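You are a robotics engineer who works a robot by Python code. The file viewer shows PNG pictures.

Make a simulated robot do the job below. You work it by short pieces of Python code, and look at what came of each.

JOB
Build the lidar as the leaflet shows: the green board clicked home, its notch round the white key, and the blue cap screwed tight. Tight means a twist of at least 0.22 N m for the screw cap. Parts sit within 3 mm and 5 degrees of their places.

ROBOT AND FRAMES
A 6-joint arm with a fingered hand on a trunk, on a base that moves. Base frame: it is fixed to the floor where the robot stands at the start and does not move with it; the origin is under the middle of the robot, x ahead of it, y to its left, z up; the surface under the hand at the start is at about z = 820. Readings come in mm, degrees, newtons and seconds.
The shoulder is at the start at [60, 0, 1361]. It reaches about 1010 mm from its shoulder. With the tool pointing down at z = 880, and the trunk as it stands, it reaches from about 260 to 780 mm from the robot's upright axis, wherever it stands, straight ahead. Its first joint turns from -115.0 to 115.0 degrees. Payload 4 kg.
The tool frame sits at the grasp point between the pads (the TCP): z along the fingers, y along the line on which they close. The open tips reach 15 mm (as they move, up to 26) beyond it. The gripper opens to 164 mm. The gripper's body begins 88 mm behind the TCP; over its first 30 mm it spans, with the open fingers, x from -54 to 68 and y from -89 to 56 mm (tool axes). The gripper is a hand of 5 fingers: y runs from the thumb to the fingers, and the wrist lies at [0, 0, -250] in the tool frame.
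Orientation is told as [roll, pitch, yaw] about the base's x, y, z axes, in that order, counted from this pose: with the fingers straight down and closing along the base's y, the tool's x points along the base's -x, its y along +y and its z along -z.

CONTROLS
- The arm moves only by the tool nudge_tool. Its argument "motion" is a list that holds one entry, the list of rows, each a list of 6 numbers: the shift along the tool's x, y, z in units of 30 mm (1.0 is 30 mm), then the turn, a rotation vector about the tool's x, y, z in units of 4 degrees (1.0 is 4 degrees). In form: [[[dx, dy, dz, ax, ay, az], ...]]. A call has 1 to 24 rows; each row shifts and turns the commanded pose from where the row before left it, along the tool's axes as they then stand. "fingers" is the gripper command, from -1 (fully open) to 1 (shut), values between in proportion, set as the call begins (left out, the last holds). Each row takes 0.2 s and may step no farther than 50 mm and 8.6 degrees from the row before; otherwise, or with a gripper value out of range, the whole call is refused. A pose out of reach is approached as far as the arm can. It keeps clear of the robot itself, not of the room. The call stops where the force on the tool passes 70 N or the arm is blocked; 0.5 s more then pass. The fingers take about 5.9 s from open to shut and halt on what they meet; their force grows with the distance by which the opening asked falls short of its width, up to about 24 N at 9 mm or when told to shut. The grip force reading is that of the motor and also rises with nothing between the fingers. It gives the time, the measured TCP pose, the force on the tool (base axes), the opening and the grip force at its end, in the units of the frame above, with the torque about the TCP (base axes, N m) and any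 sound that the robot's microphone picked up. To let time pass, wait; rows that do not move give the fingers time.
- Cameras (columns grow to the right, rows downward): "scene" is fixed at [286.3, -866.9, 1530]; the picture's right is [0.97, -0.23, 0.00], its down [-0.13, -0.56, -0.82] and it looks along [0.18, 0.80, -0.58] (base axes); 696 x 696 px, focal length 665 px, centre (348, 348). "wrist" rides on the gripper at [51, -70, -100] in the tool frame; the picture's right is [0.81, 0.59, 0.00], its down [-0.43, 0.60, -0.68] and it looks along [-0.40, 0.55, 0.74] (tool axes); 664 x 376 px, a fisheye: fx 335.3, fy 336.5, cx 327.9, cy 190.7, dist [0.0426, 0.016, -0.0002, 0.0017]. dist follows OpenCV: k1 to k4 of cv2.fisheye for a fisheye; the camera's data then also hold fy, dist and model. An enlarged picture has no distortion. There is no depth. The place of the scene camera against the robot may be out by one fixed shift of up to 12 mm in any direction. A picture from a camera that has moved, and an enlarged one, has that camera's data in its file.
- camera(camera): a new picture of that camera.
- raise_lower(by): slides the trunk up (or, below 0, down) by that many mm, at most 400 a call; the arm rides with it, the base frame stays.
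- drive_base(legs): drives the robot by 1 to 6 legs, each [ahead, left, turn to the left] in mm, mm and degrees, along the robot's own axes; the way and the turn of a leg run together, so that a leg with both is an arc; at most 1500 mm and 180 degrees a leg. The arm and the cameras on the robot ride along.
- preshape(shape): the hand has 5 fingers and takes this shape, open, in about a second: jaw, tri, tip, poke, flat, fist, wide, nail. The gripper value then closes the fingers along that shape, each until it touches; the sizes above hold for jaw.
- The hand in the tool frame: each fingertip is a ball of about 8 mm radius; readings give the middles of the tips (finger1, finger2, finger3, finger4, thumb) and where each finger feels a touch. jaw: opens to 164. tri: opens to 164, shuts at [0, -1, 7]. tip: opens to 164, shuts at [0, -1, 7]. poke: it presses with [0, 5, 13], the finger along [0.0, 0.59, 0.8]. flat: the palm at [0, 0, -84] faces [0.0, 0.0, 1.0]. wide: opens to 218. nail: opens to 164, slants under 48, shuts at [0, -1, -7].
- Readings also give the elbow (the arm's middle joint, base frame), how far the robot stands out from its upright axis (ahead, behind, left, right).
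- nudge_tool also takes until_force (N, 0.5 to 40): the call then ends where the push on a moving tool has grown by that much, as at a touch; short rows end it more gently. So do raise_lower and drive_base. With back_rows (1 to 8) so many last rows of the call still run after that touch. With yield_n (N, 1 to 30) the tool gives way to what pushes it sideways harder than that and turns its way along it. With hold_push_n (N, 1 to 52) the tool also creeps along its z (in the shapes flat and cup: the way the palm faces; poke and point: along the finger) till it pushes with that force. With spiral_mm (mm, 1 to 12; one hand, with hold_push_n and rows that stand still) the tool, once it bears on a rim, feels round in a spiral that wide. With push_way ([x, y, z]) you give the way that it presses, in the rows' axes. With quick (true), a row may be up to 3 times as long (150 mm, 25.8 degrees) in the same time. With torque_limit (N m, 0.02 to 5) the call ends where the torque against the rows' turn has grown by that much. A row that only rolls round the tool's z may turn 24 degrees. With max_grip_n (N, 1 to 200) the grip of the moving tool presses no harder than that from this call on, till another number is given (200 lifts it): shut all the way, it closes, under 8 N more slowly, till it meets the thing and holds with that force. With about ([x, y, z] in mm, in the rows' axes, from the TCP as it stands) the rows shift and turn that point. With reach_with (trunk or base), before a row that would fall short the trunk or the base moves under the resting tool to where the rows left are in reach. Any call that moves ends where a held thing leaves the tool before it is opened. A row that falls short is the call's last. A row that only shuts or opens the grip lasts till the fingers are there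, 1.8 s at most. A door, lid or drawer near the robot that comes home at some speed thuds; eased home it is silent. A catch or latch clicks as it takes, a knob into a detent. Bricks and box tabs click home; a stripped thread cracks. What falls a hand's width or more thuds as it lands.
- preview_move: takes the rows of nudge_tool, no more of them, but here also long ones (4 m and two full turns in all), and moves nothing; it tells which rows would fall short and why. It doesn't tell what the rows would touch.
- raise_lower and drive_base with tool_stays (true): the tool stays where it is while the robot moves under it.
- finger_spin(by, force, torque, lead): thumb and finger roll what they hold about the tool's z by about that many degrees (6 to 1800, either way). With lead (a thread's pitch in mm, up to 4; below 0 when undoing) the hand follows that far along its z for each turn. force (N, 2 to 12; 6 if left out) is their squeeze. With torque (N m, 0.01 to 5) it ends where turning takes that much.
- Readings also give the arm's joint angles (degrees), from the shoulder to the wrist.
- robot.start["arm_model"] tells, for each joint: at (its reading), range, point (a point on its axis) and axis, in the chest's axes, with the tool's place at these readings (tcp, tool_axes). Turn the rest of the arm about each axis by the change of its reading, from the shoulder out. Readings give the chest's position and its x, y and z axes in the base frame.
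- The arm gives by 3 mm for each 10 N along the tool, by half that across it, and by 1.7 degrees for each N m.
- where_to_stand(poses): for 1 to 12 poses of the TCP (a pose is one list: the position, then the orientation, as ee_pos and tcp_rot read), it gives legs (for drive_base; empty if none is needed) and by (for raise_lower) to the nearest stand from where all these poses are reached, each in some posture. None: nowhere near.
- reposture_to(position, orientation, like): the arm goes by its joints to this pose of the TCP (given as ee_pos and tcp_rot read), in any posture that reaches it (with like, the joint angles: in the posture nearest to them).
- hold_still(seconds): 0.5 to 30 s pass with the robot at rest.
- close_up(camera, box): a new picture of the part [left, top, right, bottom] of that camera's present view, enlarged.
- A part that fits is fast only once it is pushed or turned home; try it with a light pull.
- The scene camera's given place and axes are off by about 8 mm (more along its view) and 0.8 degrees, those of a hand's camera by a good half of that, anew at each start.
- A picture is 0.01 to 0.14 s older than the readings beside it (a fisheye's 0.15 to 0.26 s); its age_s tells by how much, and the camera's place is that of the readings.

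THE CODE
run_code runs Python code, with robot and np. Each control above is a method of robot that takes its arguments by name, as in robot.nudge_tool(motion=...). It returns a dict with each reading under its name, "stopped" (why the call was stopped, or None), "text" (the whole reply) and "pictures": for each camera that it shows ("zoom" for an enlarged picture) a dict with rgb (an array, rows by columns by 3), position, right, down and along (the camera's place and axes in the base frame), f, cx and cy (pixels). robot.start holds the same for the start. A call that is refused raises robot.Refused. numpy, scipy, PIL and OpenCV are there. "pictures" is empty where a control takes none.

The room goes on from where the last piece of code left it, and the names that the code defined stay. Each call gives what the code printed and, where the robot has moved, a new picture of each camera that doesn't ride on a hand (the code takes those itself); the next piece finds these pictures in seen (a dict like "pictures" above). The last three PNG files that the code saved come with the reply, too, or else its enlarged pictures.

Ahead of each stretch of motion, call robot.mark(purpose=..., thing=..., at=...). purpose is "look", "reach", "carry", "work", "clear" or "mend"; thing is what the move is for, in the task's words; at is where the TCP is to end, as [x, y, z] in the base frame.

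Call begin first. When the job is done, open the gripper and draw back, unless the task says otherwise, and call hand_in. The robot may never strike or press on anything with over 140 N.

Request:
begin()

```text
The code runs in /workdir/runs/start0.
time_s: 0.0
ee_pos: [509.7, -11.7, 1118.5]
tcp_rot: [-0.1, 0.2, 0.0]
wrist_force: [0.3, 0.4, 0.5]
moment: [0.0, 0.01, -0.02]
width: 164.1
grasp_force: 0.1
shape: jaw
fingertips: [[84.5, -28.0, 6.4], [52.7, 72.4, 8.0], [-52.9, 72.6, 6.5], [-85.0, -28.2, 7.3], [0.5, -90.2, 7.5]]
joint angles: [1.5, 23.2, 0.0, 120.1, 0.0, 36.8, -91.5]
elbow: [233.3, -7.0, 1671.9]
trunk travel left (down, up): [-889.0, 101.0]
robot x, y, heading: [1.9, 2.7, 0.2]
stands out: [606.0, 308.0, 308.0, 308.0]
chest position: [1.1, 1.4, 1359.9]
chest axes: [[1.0, 0.0, -0.0013], [0.0, 1.0, -0.0008], [0.0013, 0.0008, 1.0]]
at 0 s; pictures: scene
```

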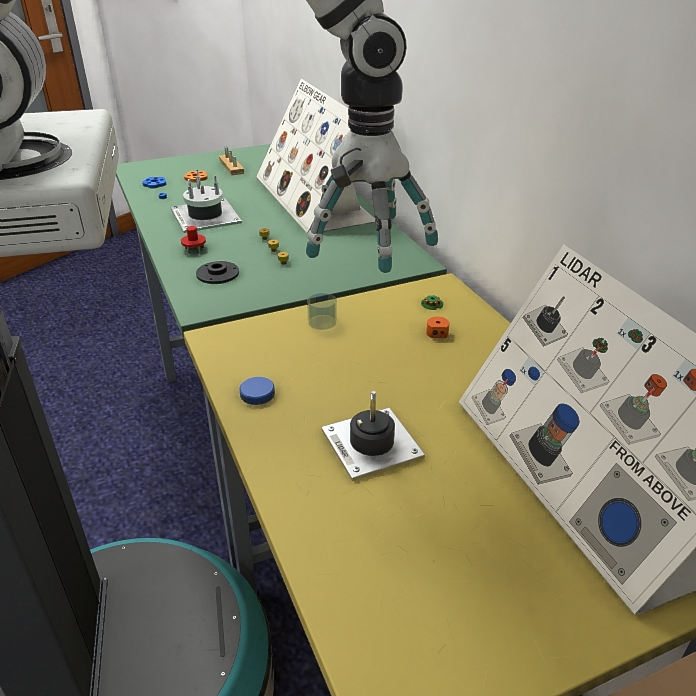

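```python
from PIL import Image
import cv2, json
def save(p,name):
    Image.fromarray(p['rgb']).save(name)
def cu(cam,box,name):
    r=robot.close_up(camera=cam,box=box)
    p=r['pictures']['zoom']
    save(p,name)
    return p
print(robot.start.keys())
print(robot.start['arm_model'])
p1=cu('scene',[450,235,696,481],'a.png')
p2=cu('scene',[480,380,696,620],'b.png')
r=robot.camera(camera='wrist'); w0=r['pictures']['wrist']; save(w0,'w.png')
print({k:v for k,v in w0.items() if k!='rgb'})
print({k:v for k,v in p1.items() if k!='rgb'},p1['rgb'].shape)
print({k:v for k,v in robot.start['pictures']['scene'].items() if k!='rgb'})
```

```text
dict_keys(['stopped', 'text', 'time_s', 'ee_pos', 'tcp_rot', 'wrist_force', 'moment', 'width', 'grasp_force', 'shape', 'fingertips', 'joint angles', 'elbow', 'trunk travel left (down, up)', 'robot x, y, heading', 'stands out', 'chest position', 'chest axes', 'pictures', 'arm_model'])
{'at': [1.54, 23.17, 0.0, 120.06, -0.01, 36.76, -91.54], 'range': [[-112.0, 112.0], [-18.0, 155.0], [0.0, 0.0], [2.0, 147.0], [-164.0, 164.0], [-81.0, 81.0], [-172.0, 172.0]], 'point': [[58.3, -1.0, -99.6], [58.2, -1.1, 0.4], [99.7, -2.3, 97.8], [232.4, -6.0, 309.6], [341.1, -8.9, 229.4], [505.8, -13.2, 9.5], [505.9, -13.1, -60.5]], 'axis': [[0.0013, 0.0008, -1.0], [0.0269, 0.9996, 0.0008], [0.0, 0.0, 0.0], [0.0269, 0.9996, 0.0008], [0.5994, -0.0155, -0.8003], [0.0269, 0.9996, 0.0008], [0.0015, 0.0007, -1.0]], 'slides': [False, False, False, False, False, False, False], 'tcp': [506.2, -13.0, -240.6], 'tool_axes': [[-1.0, 0.0, -0.0015], [0.0, 1.0, 0.0007], [0.0015, 0.0007, -1.0]]}
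{'position': array([ 457.2,  -82.8, 1219.6]), 'right': array([-8.091e-01,  5.876e-01, -1.000e-04]), 'down': array([0.433 , 0.5964, 0.6759]), 'along': array([ 0.3973,  0.5469, -0.7369]), 'f': 335.3, 'cx': 327.9, 'cy': 190.7, 'fy': 336.5, 'dist': array([ 0.0426,  0.016 , -0.0002,  0.0017]), 'model': 'fisheye', 'age_s': 0.161}
{'position': array([ 286.3, -866.9, 1530. ]), 'right': array([ 0.9743, -0.2251,  0.    ]), 'down': array([-0.1295, -0.5608, -0.8177]), 'along': array([ 0.184 ,  0.7968, -0.5756]), 'f': 1880.6, 'cx': -288.6, 'cy': 319.7, 'age_s': 0.09} (696, 696, 3)
{'position': array([ 286.3, -866.9, 1530. ]), 'right': array([ 0.9743, -0.2251,  0.    ]), 'down': array([-0.1295, -0.5608, -0.8177]), 'along': array([ 0.184 ,  0.7968, -0.5756]), 'f': 664.7, 'cx': 348.0, 'cy': 348.0, 'age_s': 0.09}
at 0 s; pictures: a.png, b.png, w.png
```

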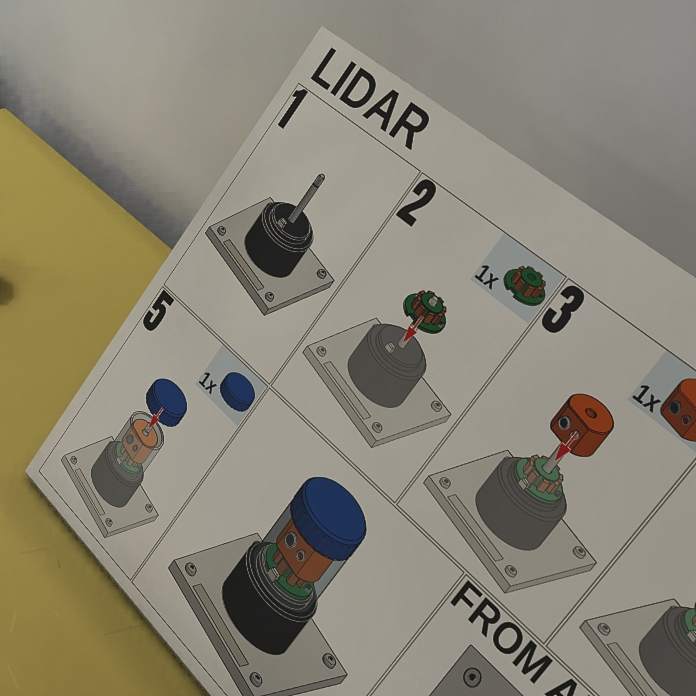

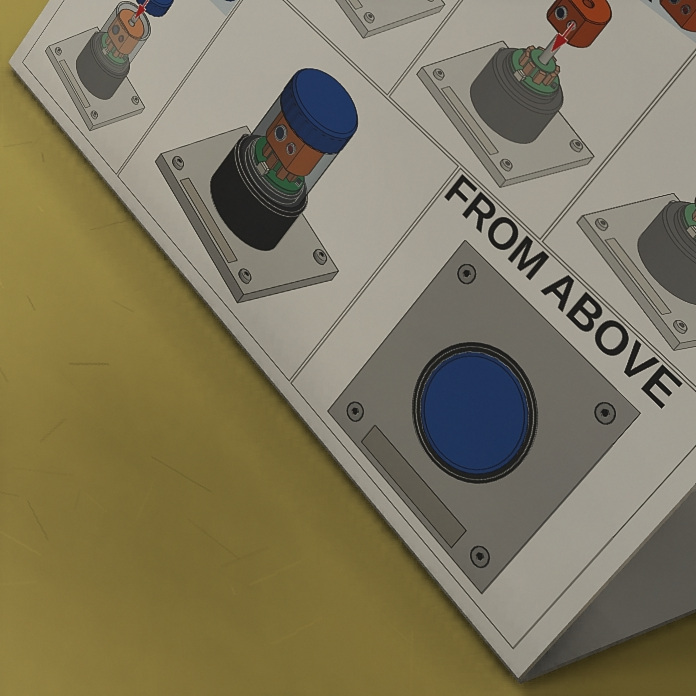

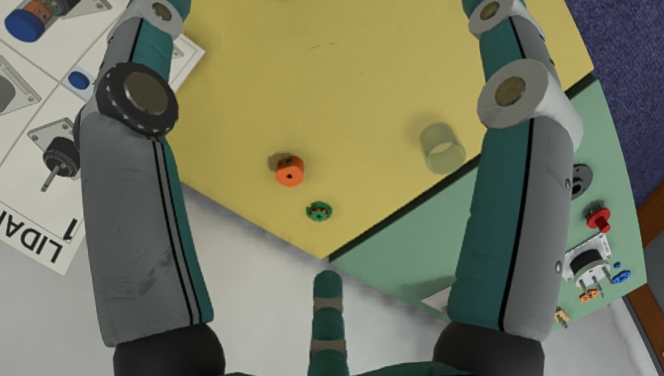

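```python
p=cu('scene',[510,270,626,386],'a.png')
p=cu('scene',[580,310,696,426],'b.png')
p=cu('scene',[490,385,606,501],'c.png')
```

```text
at 0 s; pictures: a.png, b.png, c.png
```

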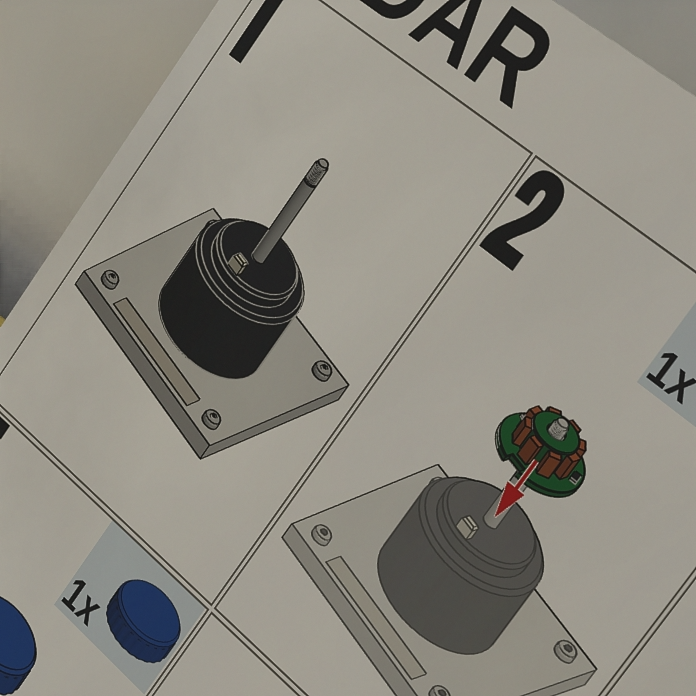

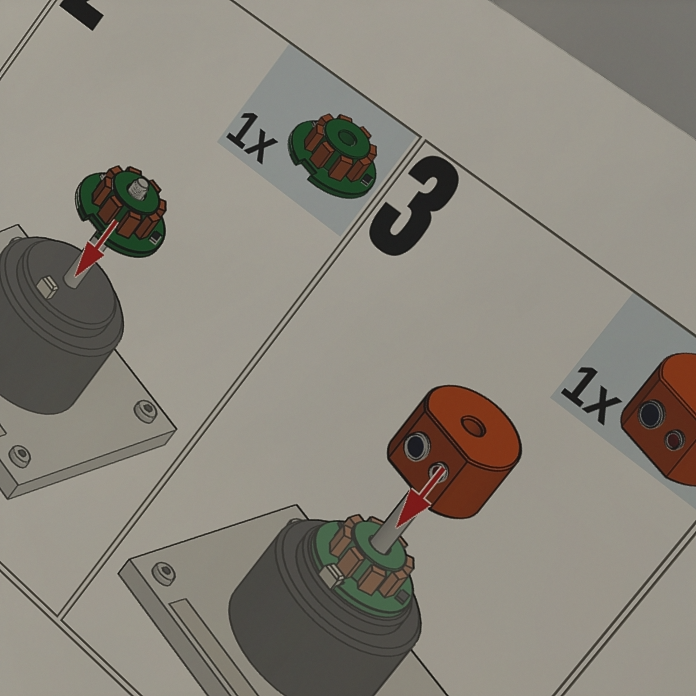

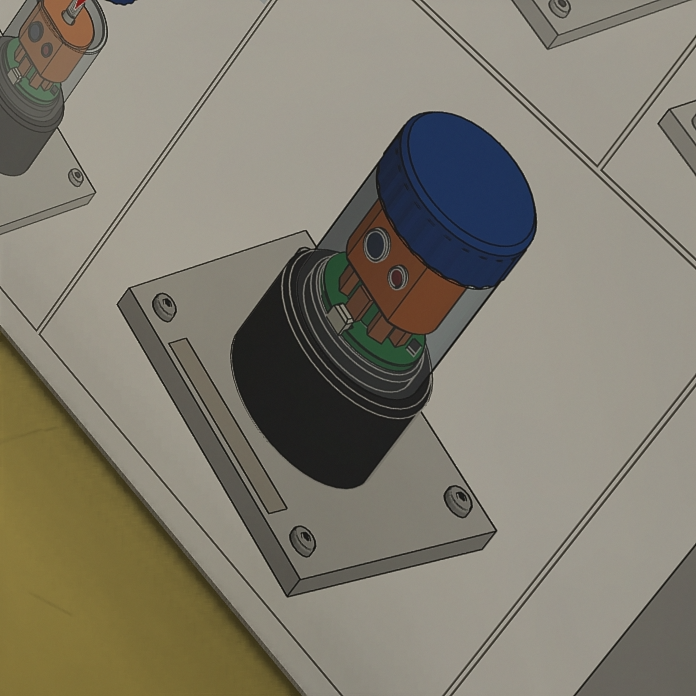

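```python
zb=cu('scene',[315,375,431,491],'a.png')
zg=cu('scene',[405,285,465,345],'b.png')
zt=cu('scene',[230,290,350,410],'c.png')
```

```text
at 0 s; pictures: a.png, b.png, c.png
```

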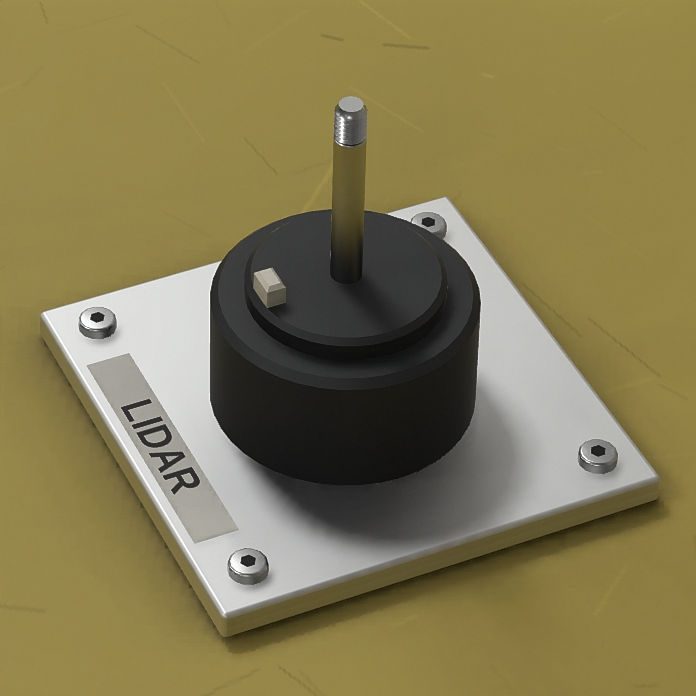

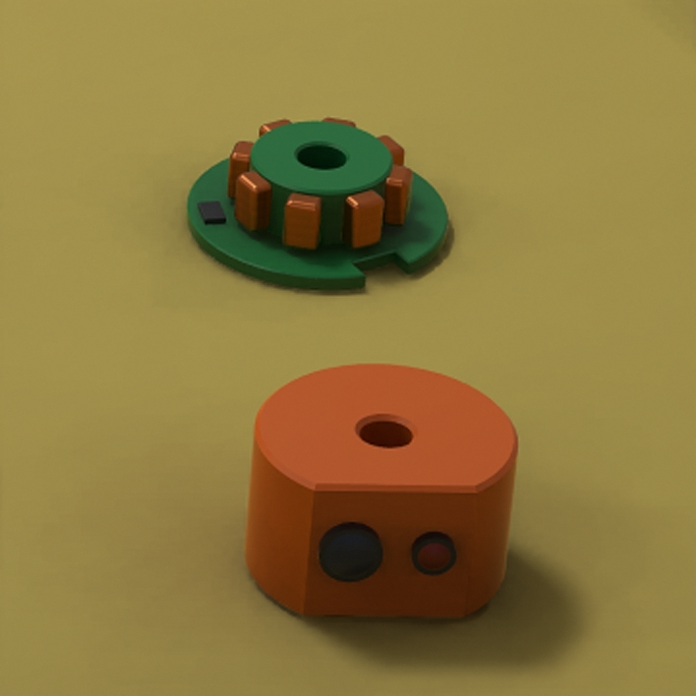

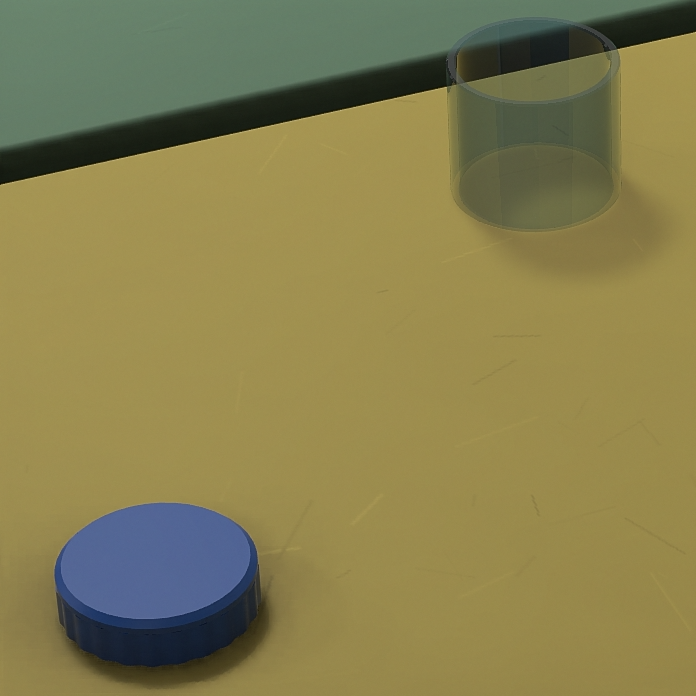

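```python
from scipy.spatial.transform import Rotation as Rot
np.set_printoptions(precision=2,suppress=True,linewidth=160)
def ray(p,u,v):
    if p.get('model')=='fisheye':
        K=np.array([[p['f'],0,p['cx']],[0,p['fy'],p['cy']],[0,0,1.]])
        x,y=cv2.fisheye.undistortPoints(np.array([[[u,v]]],float),K,np.array(p['dist'],float))[0,0]
    else:
        x=(u-p['cx'])/p['f']; y=(v-p['cy'])/p.get('fy',p['f'])
    d=np.array(p['along'])+x*np.array(p['right'])+y*np.array(p['down'])
    return np.array(p['position'],float),d/np.linalg.norm(d)
def onz(p,u,v,z):
    o,d=ray(p,u,v); return o+d*(z-o[2])/d[2]
def proj(p,P):
    P=np.atleast_2d(P)-np.array(p['position'])
    c=np.stack([P@p['right'],P@p['down'],P@p['along']],1)
    if p.get('model')=='fisheye':
        K=np.array([[p['f'],0,p['cx']],[0,p['fy'],p['cy']],[0,0,1.]])
        return cv2.fisheye.projectPoints(c[None].astype(float),np.zeros(3),np.zeros(3),K,np.array(p['dist'],float))[0][0]
    return np.stack([p['cx']+p['f']*c[:,0]/c[:,2],p['cy']+p.get('fy',p['f'])*c[:,1]/c[:,2]],1)
def tri(rays):
    A=np.zeros((3,3));b=np.zeros(3)
    for o,d in rays:
        M=np.eye(3)-np.outer(d,d);A+=M;b+=M@o
    P=np.linalg.solve(A,b)
    return P,[np.linalg.norm((np.eye(3)-np.outer(d,d))@(P-o)) for o,d in rays]
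print('plate',[onz(zb,*uv,826) for uv in [(42,313),(445,197),(660,480),(225,616)]])
print('plate bottom',[onz(zb,*uv,820) for uv in [(42,333),(658,499),(225,637)]])
print('board',onz(zg,318,215,823),onz(zg,187,210,823),onz(zg,449,220,823))
print('orange',onz(zg,384,430,845))
print('tube',onz(zt,535,187,820),onz(zt,450,187,820),onz(zt,621,187,820))
print('cap',onz(zt,157,565,836),onz(zt,55,570,836),onz(zt,260,560,836))
wg=cu('wrist',[260,140,350,230],'a.png')
wt=cu('wrist',[400,105,485,190],'b.png')
print({k:v for k,v in wg.items() if k!='rgb'},wg['rgb'].shape)
```

```text
plate [array([422.78, -94.05, 826.  ]), array([538.62, -72.71, 826.  ]), array([ 561.06, -189.56,  826.  ]), array([ 444.63, -210.06,  826.  ])]
plate bottom [array([422.42, -95.13, 820.  ]), array([ 560.78, -190.09,  820.  ]), array([ 444.4 , -211.15,  820.  ])]
board [715.74 226.69 823.  ] [693.8 233.5 823. ] [737.63 219.9  823.  ]
orange [690.88 126.1  845.  ]
tube [483.75 212.97 820.  ] [455.71 219.44 820.  ] [512.12 206.41 820.  ]
cap [334.16  16.43 836.  ] [305.27  20.73 836.  ] [363.42  12.04 836.  ]
{'position': array([ 457.2,  -82.8, 1219.6]), 'right': array([-0.81,  0.59, -0.  ]), 'down': array([0.43, 0.6 , 0.68]), 'along': array([ 0.4 ,  0.55, -0.74]), 'f': 2432.5, 'cx': 501.9, 'cy': 374.2, 'age_s': 0.161} (664, 664, 3)
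at 0 s; pictures: a.png, b.png
```

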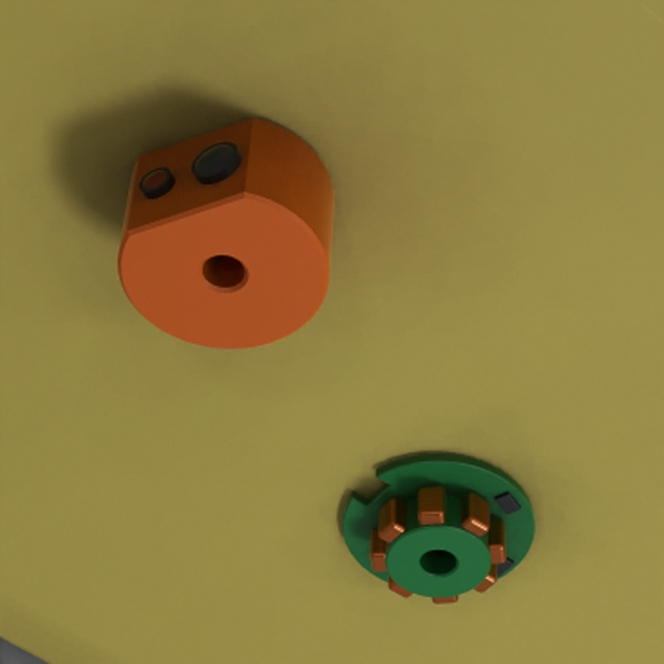

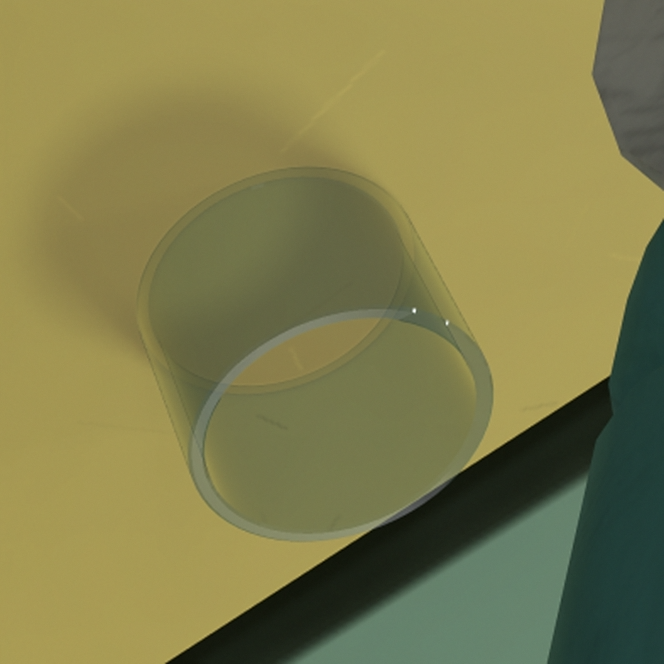

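```python
print('board hole', tri([ray(zg,321,156),ray(wg,439,562)]))
print('orange hole', tri([ray(zg,384,430),ray(wg,225,273)]))
print('tube bottom', tri([ray(zt,535,187),ray(wt,276,280)]))
print('tube top', tri([ray(zt,533,60),ray(wt,341,425)]))
print('wrist only board',onz(wg,439,562,836), onz(wg,225,273,848), onz(wt,276,280,820))
zh=cu('scene',[290,130,450,290],'a.png')
zh2=cu('scene',[295,205,395,285],'b.png')
zh3=cu('scene',[370,190,450,275],'c.png')
print(robot.start['fingertips'])
```

```text
board hole (array([728.12, 262.26, 811.6 ]), [np.float64(1.5020366098288858), np.float64(1.5020366098288631)])
orange hole (array([700.18, 151.02, 827.24]), [np.float64(1.0308296218616662), np.float64(1.0308296218618211)])
tube bottom (array([484.71, 231.41, 808.67]), [np.float64(2.416317296690339), np.float64(2.4163172966903703)])
tube top (array([484.98, 231.59, 859.56]), [np.float64(2.6626218598562787), np.float64(2.662621859856274)])
wrist only board [710.23 240.88 836.  ] [686.18 138.31 848.  ] [481.74 223.66 820.  ]
[[84.5, -28.0, 6.4], [52.7, 72.4, 8.0], [-52.9, 72.6, 6.5], [-85.0, -28.2, 7.3], [0.5, -90.2, 7.5]]
at 0 s; pictures: a.png, b.png, c.png
```

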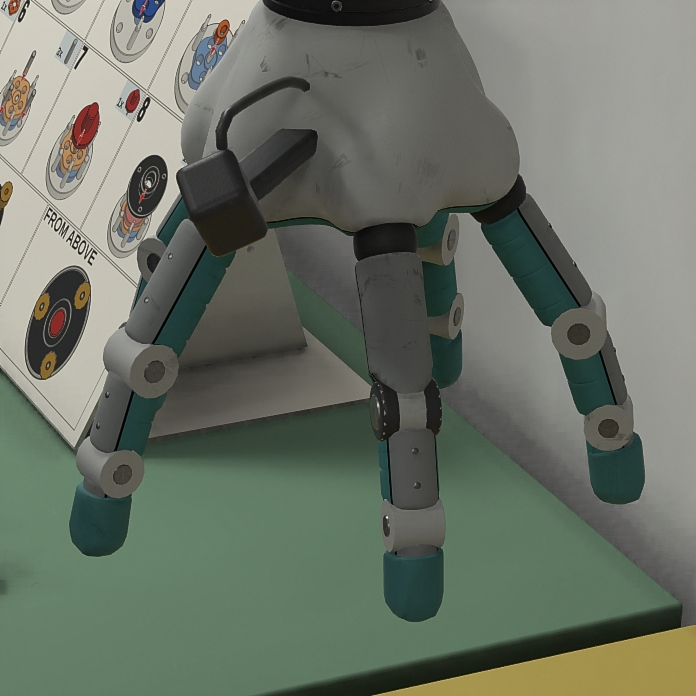

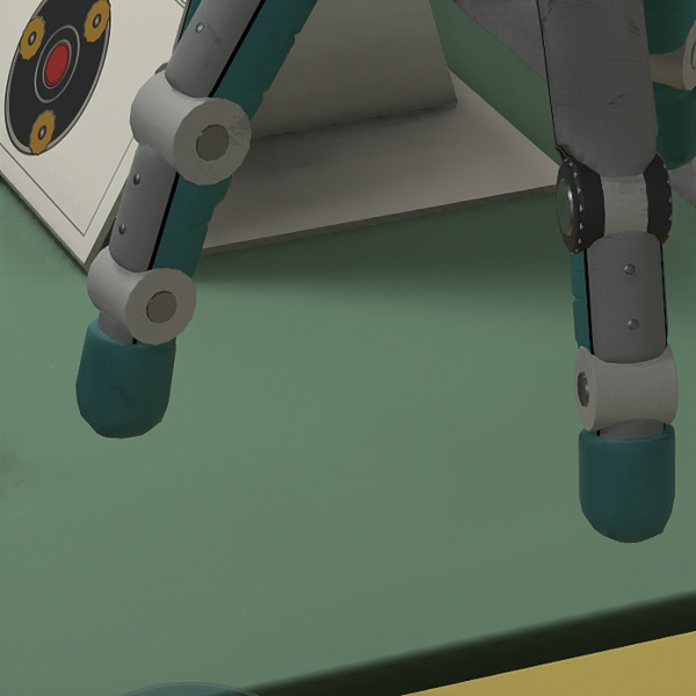

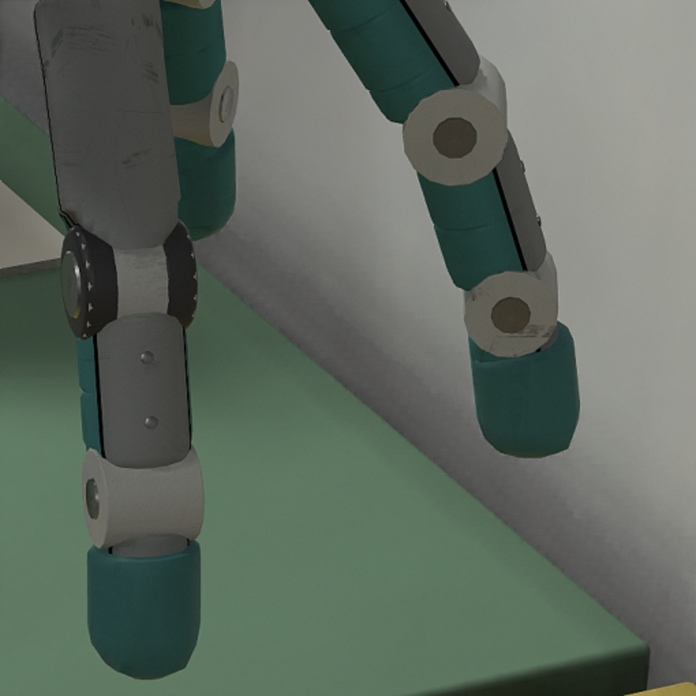

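```python
R0=np.diag([-1.,1,-1])
def Rof(rpy): return Rot.from_euler('xyz',rpy,degrees=True).as_matrix()@R0
def tips(r):
    return np.array(r['ee_pos'])+np.array(r['fingertips'])@Rof(r['tcp_rot']).T
S=robot.start
T=tips(S); print(T)
print(proj(zh2,T)); print(proj(zh3,T))
for P,p,uv in [(T[0],zh2,(122,392)),(T[4],zh2,(627,496)),(T[4],zh3,(143,623)),(T[3],zh3,(527,406))]:
    o,d=ray(p,*uv); e=(P-o)-d*(d@(P-o)); print(e, e@p['right'],e@p['down'], np.linalg.norm(P-o)/p['f'])
print(proj(w0,T))
print(robot.start['text'])
```

```text
[[ 425.18  -39.71 1112.44]
 [ 456.97   60.69 1110.56]
 [ 562.58   60.89 1111.69]
 [ 594.67  -39.91 1110.95]
 [ 509.17 -101.91 1111.16]]
[[114.38 362.54]
 [174.54 153.71]
 [639.64 104.42]
 [921.47 286.26]
 [602.11 466.25]]
[[-459.14  467.39]
 [-388.36  221.71]
 [ 158.82  163.72]
 [ 490.38  377.66]
 [ 114.67  589.41]]
[-0.78  2.82  5.25] -1.3910976376133721 -5.772545917366033 0.20253197783027763
[-3.95  3.91  4.91] -4.729317361126708 -5.695363169277131 0.19458083313155625
[-3.82  3.76  4.71] -4.573035432251125 -5.467305821061291 0.16539335064733865
[-5.52  4.22  4.1 ] -6.330687404920193 -5.006650730558706 0.1795167867800093
[[488.78  -0.23]
 [493.55 213.86]
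 [326.56 286.63]
 [159.14 213.68]
 [162.48  -3.09]]
time_s: 0.0
ee_pos: [509.7, -11.7, 1118.5]
tcp_rot: [-0.1, 0.2, 0.0]
wrist_force: [0.3, 0.4, 0.5]
moment: [0.0, 0.01, -0.02]
width: 164.1
grasp_force: 0.1
shape: jaw
fingertips: [[84.5, -28.0, 6.4], [52.7, 72.4, 8.0], [-52.9, 72.6, 6.5], [-85.0, -28.2, 7.3], [0.5, -90.2, 7.5]]
joint angles: [1.5, 23.2, 0.0, 120.1, 0.0, 36.8, -91.5]
elbow: [233.3, -7.0, 1671.9]
trunk travel left (down, up): [-889.0, 101.0]
robot x, y, heading: [1.9, 2.7, 0.2]
stands out: [606.0, 308.0, 308.0, 308.0]
chest position: [1.1, 1.4, 1359.9]
chest axes: [[1.0, 0.0, -0.0013], [0.0, 1.0, -0.0008], [0.0013, 0.0008, 1.0]]
at 0 s; pictures: none, as the robot has not moved
```

```python
wl=cu('wrist',[0,0,220,290],'a.png')
wc=cu('wrist',[290,225,370,305],'b.png')
wl2=cu('wrist',[160,20,230,90],'c.png')
print(wl['rgb'].shape)
```

```text
(664, 664, 3)
at 0 s; pictures: a.png, b.png, c.png
```

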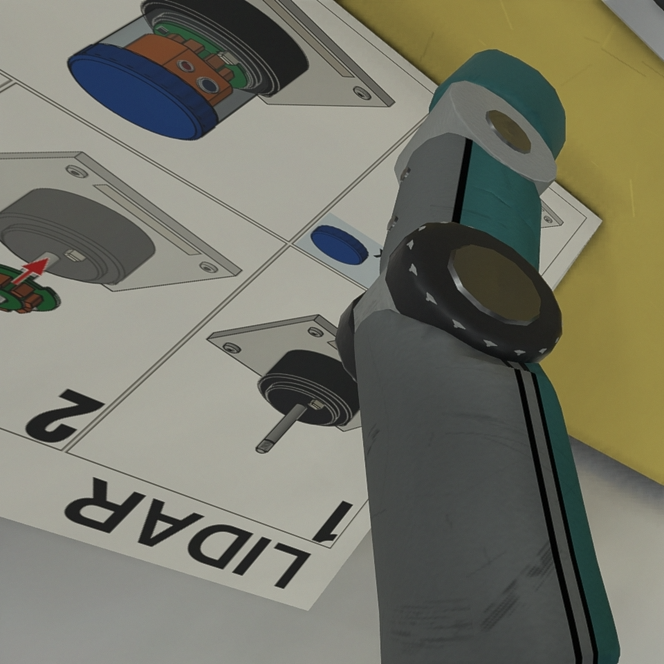

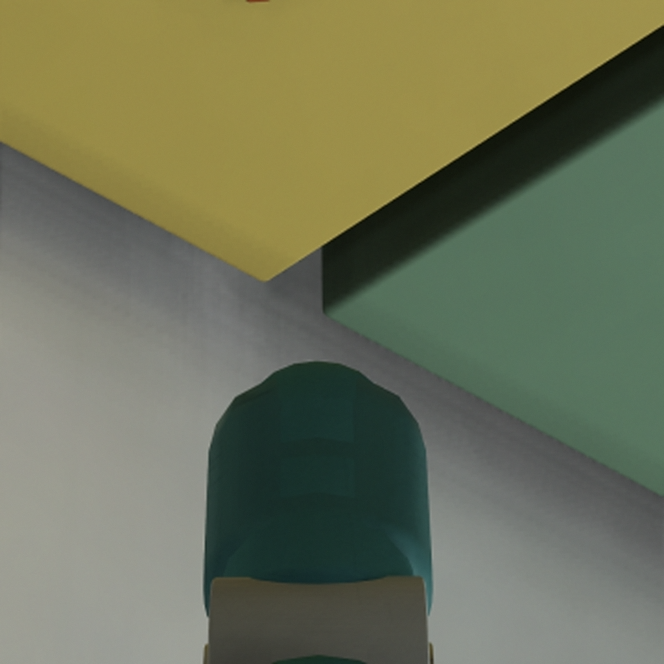

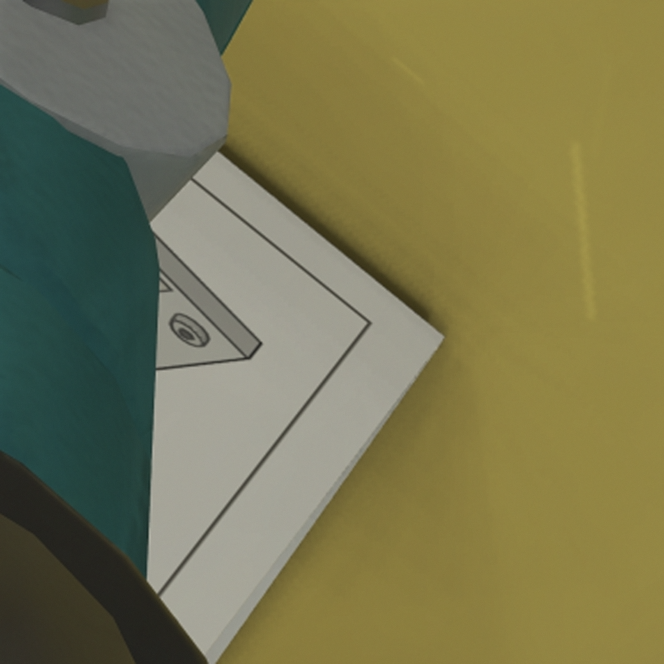

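```python
sc=cu('scene',[410,240,490,320],'a.png')
sl=cu('scene',[440,360,520,440],'b.png')
sg=cu('scene',[135,140,295,300],'c.png')
```

```text
at 0 s; pictures: a.png, b.png, c.png
```

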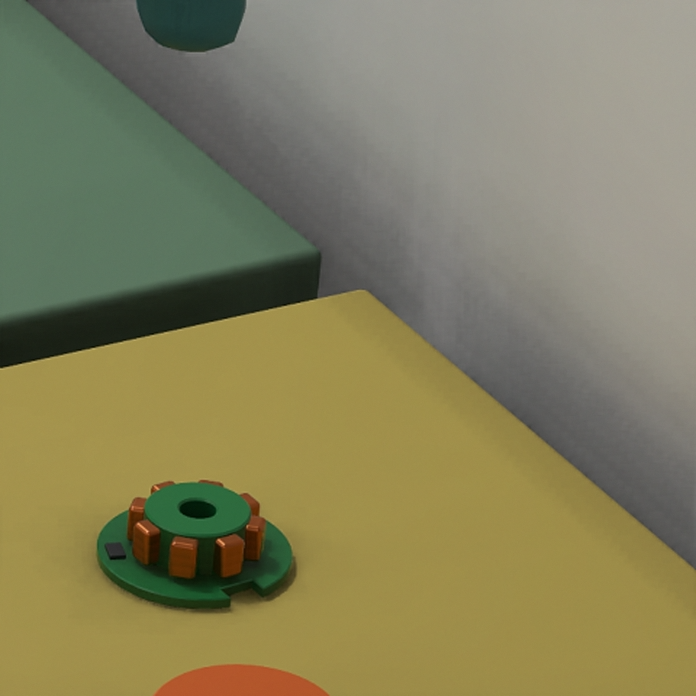

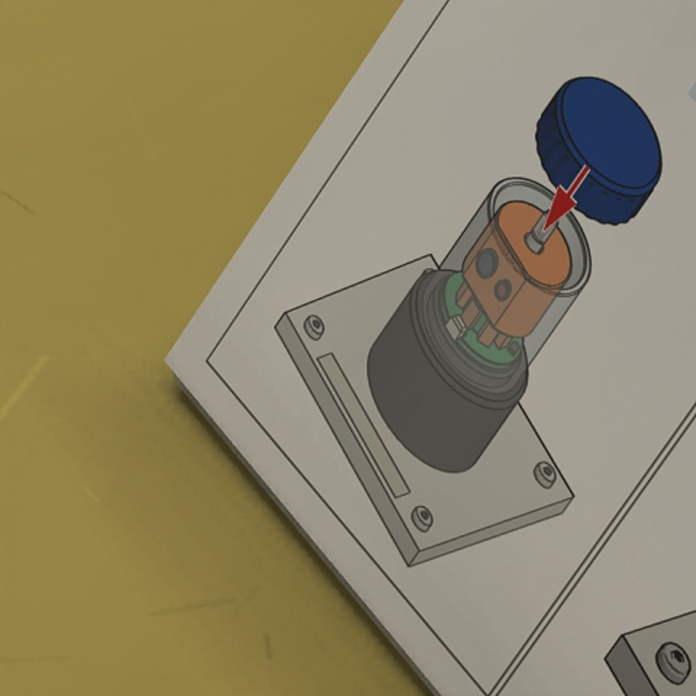

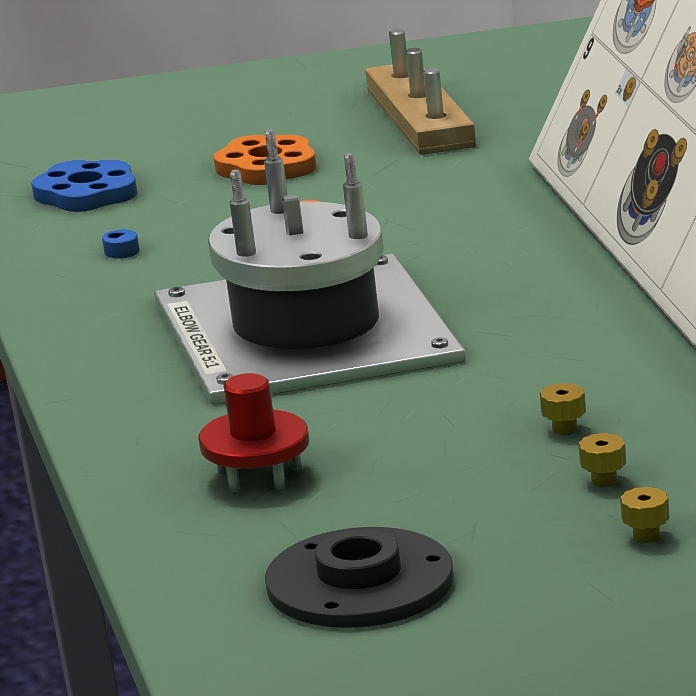

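```python
from scipy.optimize import least_squares
CAL={'scene':np.zeros(6),'wrist':np.zeros(6)}
def kind(p): return 'scene' if abs(p['position'][1]+866.9)<1 else 'wrist'
def corr(p,c=None):
    c=CAL[kind(p)] if c is None else c
    A=np.stack([p['right'],p['down'],p['along']],1).astype(float)
    U,_,Vt=np.linalg.svd(A);A=U@Vt
    q=dict(p); q['position']=np.array(p['position'])+A@c[:3]
    B=A@Rot.from_rotvec(np.radians(c[3:])).as_matrix()
    q['right'],q['down'],q['along']=B.T
    return q
OBS=[] # pic,u,v,name,sigma_mm
KNOWN={} # name: (P,sigma)
def ob(name,*lst,s=0.3):
    for p,u,v in lst: OBS.append((p,u,v,name,s))
ob('boardhole',(zg,321,156),(wg,439,562))
ob('orangehole',(zg,384,430),(wg,225,273))
ob('tubebot',(zt,535,187),(wt,276,281),s=.5)
ob('tubetop',(zt,533,60),(wt,341,426),s=.5)
ob('ycorner',(sc,364,289),(wc,265,282),s=.7)
ob('gcorner',(sc,321,253),(wc,325,314),s=1.0)
ob('leafBL',(sl,207,361),(wl2,370,323))
ob('leafTLo',(p1,322,27),(wl,308,610),s=1.0)
ob('leafTLi',(p1,299,83),(wl,332,547),s=1.0)
ob('leafX',(p1,269,385),(wl,291,243),s=1.0)
ob('leaf12',(p1,420,173),(wl,66,451),s=1.0)
ob('f1_0',(zh2,122,392),s=.7);KNOWN['f1_0']=(T[0],.8)
ob('th_0',(zh3,143,623),s=.7);KNOWN['th_0']=(T[4],.8)
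ob('f4_0',(zh3,527,406),s=.7);KNOWN['f4_0']=(T[3],.8)
ob('f3_0',(wc,317,470),s=.7);KNOWN['f3_0']=(T[2],.8)
EXTRA=[]
EXTRA.append(lambda P:[(P['tubebot'][2]-820)/3,(P['ycorner'][2]-P['tubebot'][2]+0.5)/1.0])
def bundle(verbose=True):
    names=sorted({o[3] for o in OBS})
    poses=sorted({tuple(np.round(o[0]['position'],1)) for o in OBS if kind(o[0])=='wrist'})
    x0=[CAL['scene'],CAL['wrist']]
    for n in names:
        rs=[ray(corr(o[0]),o[1],o[2]) for o in OBS if o[3]==n]
        if n in KNOWN: x0.append(KNOWN[n][0])
        elif len({tuple(np.round(r[0])) for r in rs})>1: x0.append(tri(rs)[0])
        else: o,d=rs[0]; x0.append(o+d*(830-o[2])/d[2])
    x0=np.concatenate(x0+[np.zeros(6*len(poses))])
    loc=[]
    for p,u,v,n,s in OBS:
        q=corr(p,np.zeros(6)); o,d=ray(q,u,v); A=np.stack([q['right'],q['down'],q['along']],1)
        loc.append((o,A,A.T@d,kind(p),poses.index(tuple(np.round(p['position'],1))) if kind(p)=='wrist' else -1,names.index(n),s))
    N=len(names)
    def res(x,det=False):
        P=x[12:12+3*N].reshape(-1,3); PP=x[12+3*N:].reshape(-1,6)
        out=[x[:3]/np.array([7,7,12]),x[3:6]/0.6,x[6:9]/3.0,x[9:12]/0.35,(PP/np.array([.25,.25,.25,.07,.07,.07])).ravel()]
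        dd=[]
        for o,A,dl,k,ip,i,s in loc:
            c=x[:6] if k=='scene' else x[6:12]+PP[ip]
            oo=o+A@c[:3]; d=A@Rot.from_rotvec(np.radians(c[3:])).apply(dl)
            e=np.cross(P[i]-oo,d); out.append(e/s); dd.append(np.linalg.norm(e))
        for n,(K,s) in KNOWN.items():
            if n in names: out.append((P[names.index(n)]-K)/s)
        D=dict(zip(names,P))
        for f in EXTRA: out.append(np.array(f(D),float).ravel())
        if det: return D,dd,PP
        return np.concatenate(out)
    sol=least_squares(res,x0)
    D,dd,PP=res(sol.x,True)
    CAL['scene']=sol.x[:6];CAL['wrist']=sol.x[6:12]
    cov=np.linalg.pinv(sol.jac.T@sol.jac); sd=np.sqrt(np.diag(cov))
    if verbose:
        print('cost',sol.cost,'scene',CAL['scene'],'+-',sd[:6],'\nwrist',CAL['wrist'],'+-',sd[6:12])
        for i,n in enumerate(names): print(n,D[n],'+-',sd[12+3*i:15+3*i],'res',np.array([d for d,o in zip(dd,OBS) if o[3]==n]))
        print(PP)
    return D
D=bundle()
```

```text
cost 4.012121585032184 scene [ 0.66 -6.34 17.59  0.09 -0.21 -0.26] +- [3.83 3.57 5.59 0.21 0.23 0.26] 
wrist [-0.34  0.59 -0.73 -0.17 -0.    0.36] +- [1.29 1.36 2.26 0.26 0.26 0.25]
boardhole [714.3  245.05 833.78] +- [2.56 3.65 2.62] res [0.04 0.04]
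f1_0 [ 424.61  -39.82 1112.05] +- [0.69 0.77 0.69] res [0.53]
f3_0 [ 562.45   60.9  1111.59] +- [0.75 0.76 0.73] res [0.12]
f4_0 [ 595.01  -39.9  1111.22] +- [0.7  0.76 0.67] res [0.33]
gcorner [796.75 386.66 816.93] +- [4.43 6.95 4.56] res [0.04 0.04]
leaf12 [ 803.63 -151.79 1057.14] +- [2.43 2.44 2.14] res [0.38 0.38]
leafBL [660.03 -74.51 831.68] +- [1.84 2.45 2.34] res [0.03 0.03]
leafTLi [ 789.29  -53.47 1056.67] +- [2.43 2.38 2.01] res [0.27 0.27]
leafTLo [ 802.95  -42.69 1083.17] +- [2.52 2.39 1.96] res [0.22 0.22]
leafX [ 738.98 -162.14  945.01] +- [2.21 2.48 2.41] res [0.34 0.34]
orangehole [689.11 141.07 845.89] +- [2.11 2.91 2.3 ] res [0.05 0.05]
th_0 [ 509.48 -101.92 1111.31] +- [0.65 0.76 0.67] res [0.26]
tubebot [482.96 227.65 819.79] +- [1.92 3.34 2.45] res [0.08 0.08]
tubetop [483.25 227.88 869.46] +- [1.82 3.71 2.8 ] res [0.05 0.05]
ycorner [799.22 362.15 819.25] +- [3.46 4.71 2.63] res [0.09 0.1 ]
[[-0.    0.   -0.01 -0.01 -0.    0.01]]
at 0 s; pictures: none, as the robot has not moved
```

```python
C=corr
b=C(zb)
print('plate bottom',np.array([onz(b,*uv,820) for uv in [(42,333),(658,499),(225,637)]]))
for z in (826,827,828):
    sc4=np.array([onz(b,*uv,z) for uv in [(41,313),(445,196),(661,480),(225,617)]])
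    print(z,sc4.mean(0),np.linalg.norm(sc4-np.roll(sc4,1,0),axis=1),[np.degrees(np.arctan2(*(sc4[i]-sc4[i-1])[1::-1])) for i in range(4)])
cb=sc4.mean(0)
def zat(p,u,v,xy):
    o,d=ray(p,u,v); t=((np.array(xy[:2])-o[:2])@d[:2])/(d[:2]@d[:2]); P=o+t*d; return P
print('shaft top',zat(b,351,104,cb),'shaft foot',zat(b,346,273,cb))
zb2=cu('scene',[343,385,403,445],'a.png')
im=(255*(zb2['rgb']/255.)**0.55).astype(np.uint8);Image.fromarray(im).save('a.png')
zc=cu('scene',[232,365,282,415],'b.png')
zg2=cu('scene',[415,285,449,319],'c.png')
```

```text
plate bottom [[ 423.42  -80.18  820.  ]
 [ 561.64 -173.71  820.  ]
 [ 445.91 -195.56  820.  ]]
826 [ 492.68 -125.94  826.  ] [117.92 117.74 118.96 118.07] [np.float64(101.02548640966376), np.float64(11.017836413858056), np.float64(-78.8182582234398), np.float64(-169.4879786904848)]
827 [ 492.39 -126.97  827.  ] [117.75 117.58 118.79 117.9 ] [np.float64(101.02548640966376), np.float64(11.017836413858051), np.float64(-78.81825822343983), np.float64(-169.4879786904848)]
828 [ 492.11 -128.01  828.  ] [117.58 117.41 118.62 117.74] [np.float64(101.02548640966374), np.float64(11.017836413858006), np.float64(-78.81825822343974), np.float64(-169.48797869048477)]
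shaft top [ 492.01 -127.98  922.32] shaft foot [ 492.04 -127.99  868.6 ]
at 0 s; pictures: a.png, b.png, c.png
```

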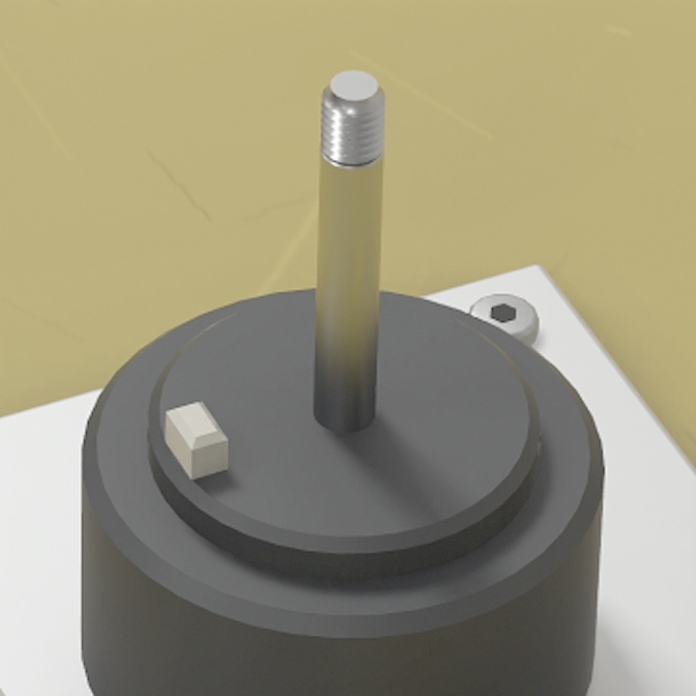

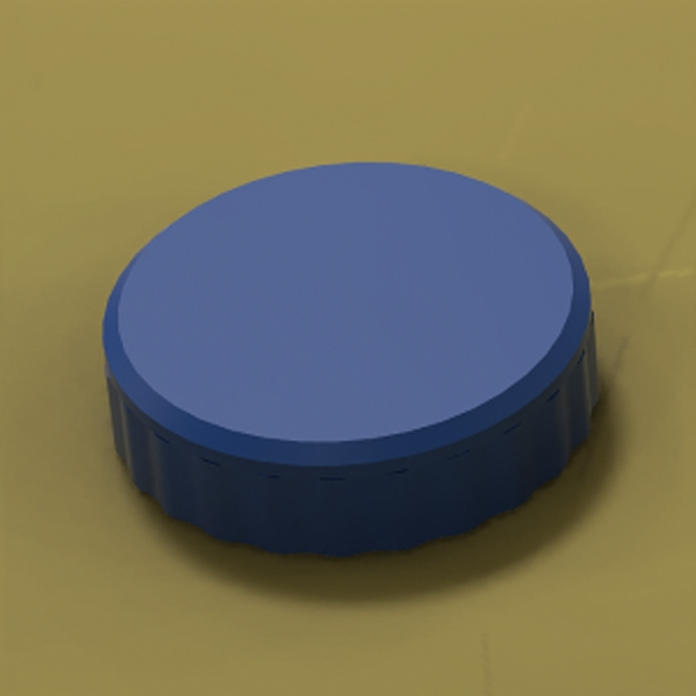

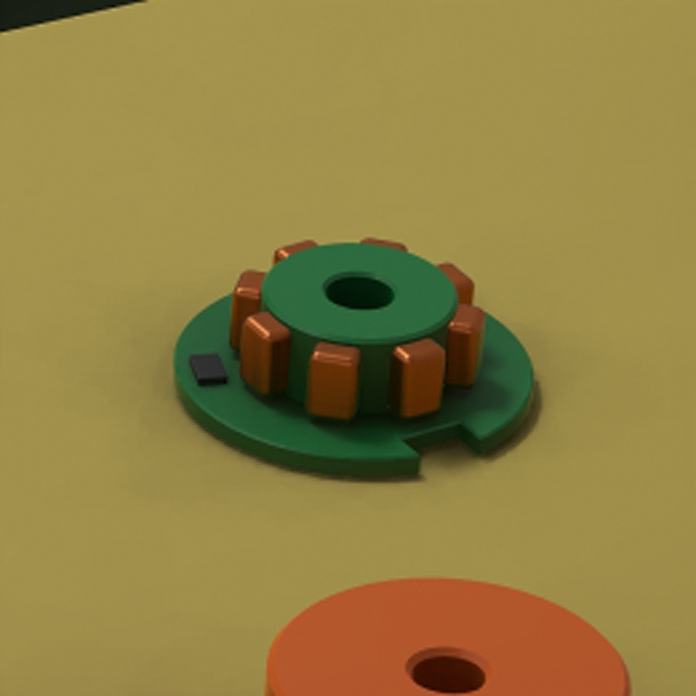

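```python
def fitc(P):
    P=np.array(P)[:,:2];A=np.c_[2*P,np.ones(len(P))];s=np.linalg.lstsq(A,(P**2).sum(1),rcond=None)[0]
    r=np.sqrt(s[2]+s[:2]@s[:2]);return s[:2],r,np.linalg.norm(P-s[:2],axis=1)-r
def pol(P,c): d=np.array(P)[:2]-np.array(c)[:2]; return np.round([np.linalg.norm(d),np.degrees(np.arctan2(d[1],d[0]))],1)
b=C(zb2)
print('step top',fitc([onz(b,*uv,868.5) for uv in [(161,410),(529,415),(345,537),(240,513),(450,515),(205,336),(495,343)]]))
print('step outer',fitc([onz(b,*uv,867) for uv in [(148,425),(540,425),(345,554)]]))
for z in (860,861,862):print('main outer',fitc([onz(b,*uv,z) for uv in [(82,465),(604,470),(345,638)]]))
print('shaft dia',np.linalg.norm(zat(b,317,300,cb)-zat(b,379,300,cb)),'thread end',zat(b,351,146,cb), 'tip',np.linalg.norm(zat(b,330,85,cb)-zat(b,378,85,cb)))
kb=[onz(b,*uv,868.5) for uv in [(166,443),(193,479),(228,470)]]
print('key bottom',kb,[pol(k,cb) for k in kb],pol((kb[0]+kb[1])/2,cb),np.linalg.norm(kb[0]-kb[1]))
print('key height',zat(b,193,449,kb[1]), zat(b,195,419,(kb[0]+kb[2])/2))
g=C(zg2);w=C(wg)
cg=D['boardhole']
print('board scene',fitc([onz(g,*uv,822.7) for uv in [(175,365),(533,370),(350,459),(250,439),(215,302),(500,316),(505,420)]]))
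print('hub scene',fitc([onz(g,*uv,833.8) for uv in [(262,288),(458,295),(360,243),(360,340)]]))
print('hole scene',fitc([onz(g,*uv,833.8) for uv in [(323,290),(395,291),(359,271),(359,309)]]))
n=[onz(g,*uv,822.7) for uv in [(419,457),(402,441),(461,424),(479,439)]];print('notch scene',[pol(k,cg) for k in n],pol(n[0],n[3]),pol(n[1],n[2]))
n=[onz(w,*uv,822.7) for uv in [(377,471),(390,486),(366,505),(352,491)]];print('notch wrist',[pol(k,cg) for k in n],pol(n[0],n[3]),pol(n[1],n[2]))
print('coils',[pol(onz(w,*uv,832.5),cg) for uv in [(432,514),(482,523),(506,553),(489,588),(445,603),(396,592),(372,561),(386,529)]])
co=D['orangehole']
o_=C(zg)
print('orange',fitc([onz(w,*uv,845.5) for uv in [(119,262),(329,280),(230,348),(300,225),(150,323),(300,330)]]))
f=[onz(w,*uv,845.5) for uv in [(126,233),(246,192)]];print('flat',pol(f[0],f[1]),pol((f[0]+f[1])/2,co))
f=[onz(o_,*uv,845.3) for uv in [(315,489),(477,492)]];print('flat',pol(f[0],f[1]),pol((f[0]+f[1])/2,co), zat(o_,305,614,f[0]))
t=C(wt)
print('tube out',fitc([onz(t,*uv,869.5) for uv in [(189,460),(493,395),(300,541),(385,309),(440,492)]]))
print('tube in',fitc([onz(t,*uv,869.5) for uv in [(204,455),(477,395),(305,532),(385,320)]]))
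c_=C(zc)
for z in (836,838,840): print('cap top',fitc([onz(c_,*uv,z) for uv in [(118,320),(573,285),(370,162),(330,442),(200,205),(500,392)]]))
print('cap bottom',fitc([onz(c_,*uv,820) for uv in [(116,450),(170,518),(335,557),(500,516),(580,450),(598,400)]]))
```

```text
step top (array([ 492.29, -127.98]), np.float64(23.58903366333069), array([ 0.15, -0.12,  0.12,  0.19, -0.35, -0.36,  0.36]))
step outer (array([ 492.04, -127.96]), np.float64(25.173062289209746), array([-0., -0., -0.]))
main outer (array([ 492.22, -127.33]), np.float64(33.665066766156656), array([0., 0., 0.]))
main outer (array([ 491.92, -128.42]), np.float64(33.61444733812364), array([0., 0., 0.]))
main outer (array([ 491.61, -129.5 ]), np.float64(33.56382791009629), array([-0., -0., -0.]))
shaft dia 7.866824435937565 thread end [ 491.9  -127.95  912.55] tip 5.964948123763254
key bottom [array([ 468.37, -128.75,  868.5 ]), array([ 470.14, -136.16,  868.5 ]), array([ 474.88, -135.47,  868.5 ])] [array([  23.7, -178.2]), array([  23.4, -159.6]), array([  18.8, -156.6])] [  23.3 -169. ] 7.6237258388299445
key height [ 470.08 -136.15  873.56] [ 471.31 -132.03  874.81]
board scene (array([714.59, 245.31]), np.float64(22.841524241187514), array([-0.11, -0.09,  0.06,  0.51, -0.37,  0.63, -0.65]))
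hub scene (array([714.49, 245.03]), np.float64(12.200762288974127), array([ 0.16,  0.16, -0.16, -0.16]))
hole scene (array([714.46, 245.35]), np.float64(4.637173713809614), array([-0.08, -0.08,  0.08,  0.08]))
notch scene [array([ 22.8, -87. ]), array([ 18.6, -89. ]), array([ 18.6, -61.3]), array([ 22.6, -63.8])] [   9.1 -164.3] [   8.9 -165.2]
notch wrist [array([ 23.7, -89.8]), array([ 18.1, -87.7]), array([ 18.8, -60.9]), array([ 23.7, -68.1])] [   8.9 -169. ] [   8.6 -169. ]
coils [array([  14.9, -121.2]), array([  15.6, -166.7]), array([ 15.8, 150.2]), array([ 15.5, 102.3]), array([15.6, 58.1]), array([15.5, 12. ]), array([ 15.7, -33.3]), array([ 15.6, -75.9])]
orange (array([689.65, 141.21]), np.float64(20.84528057669185), array([ 0.2 ,  0.4 , -0.56, -0.43,  0.1 ,  0.28]))
flat [ 26.7 -13.5] [  16.7 -102.8]
flat [ 26.  165.5] [  17.1 -102.6] [673.   127.59 821.03]
tube out (array([483.79, 228.49]), np.float64(28.325256878447767), array([ 0.28,  0.24, -0.3 , -0.27,  0.05]))
tube in (array([483.81, 228.47]), np.float64(25.663601833928034), array([ 0.01,  0.01, -0.01, -0.01]))
cap top (array([334.84,  32.71]), np.float64(26.973504266387685), array([ 0.06,  0.14, -0.04,  0.03, -0.04, -0.15]))
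cap top (array([334.71,  30.15]), np.float64(26.895213785932764), array([ 0.06,  0.14, -0.04,  0.03, -0.04, -0.15]))
cap top (array([334.59,  27.59]), np.float64(26.81692330547939), array([ 0.06,  0.14, -0.04,  0.03, -0.04, -0.15]))
cap bottom (array([334.83,  33.14]), np.float64(29.32527262716002), array([-0.11,  0.19, -0.07, -0.12,  0.15, -0.04]))
at 0 s; pictures: none, as the robot has not moved
```

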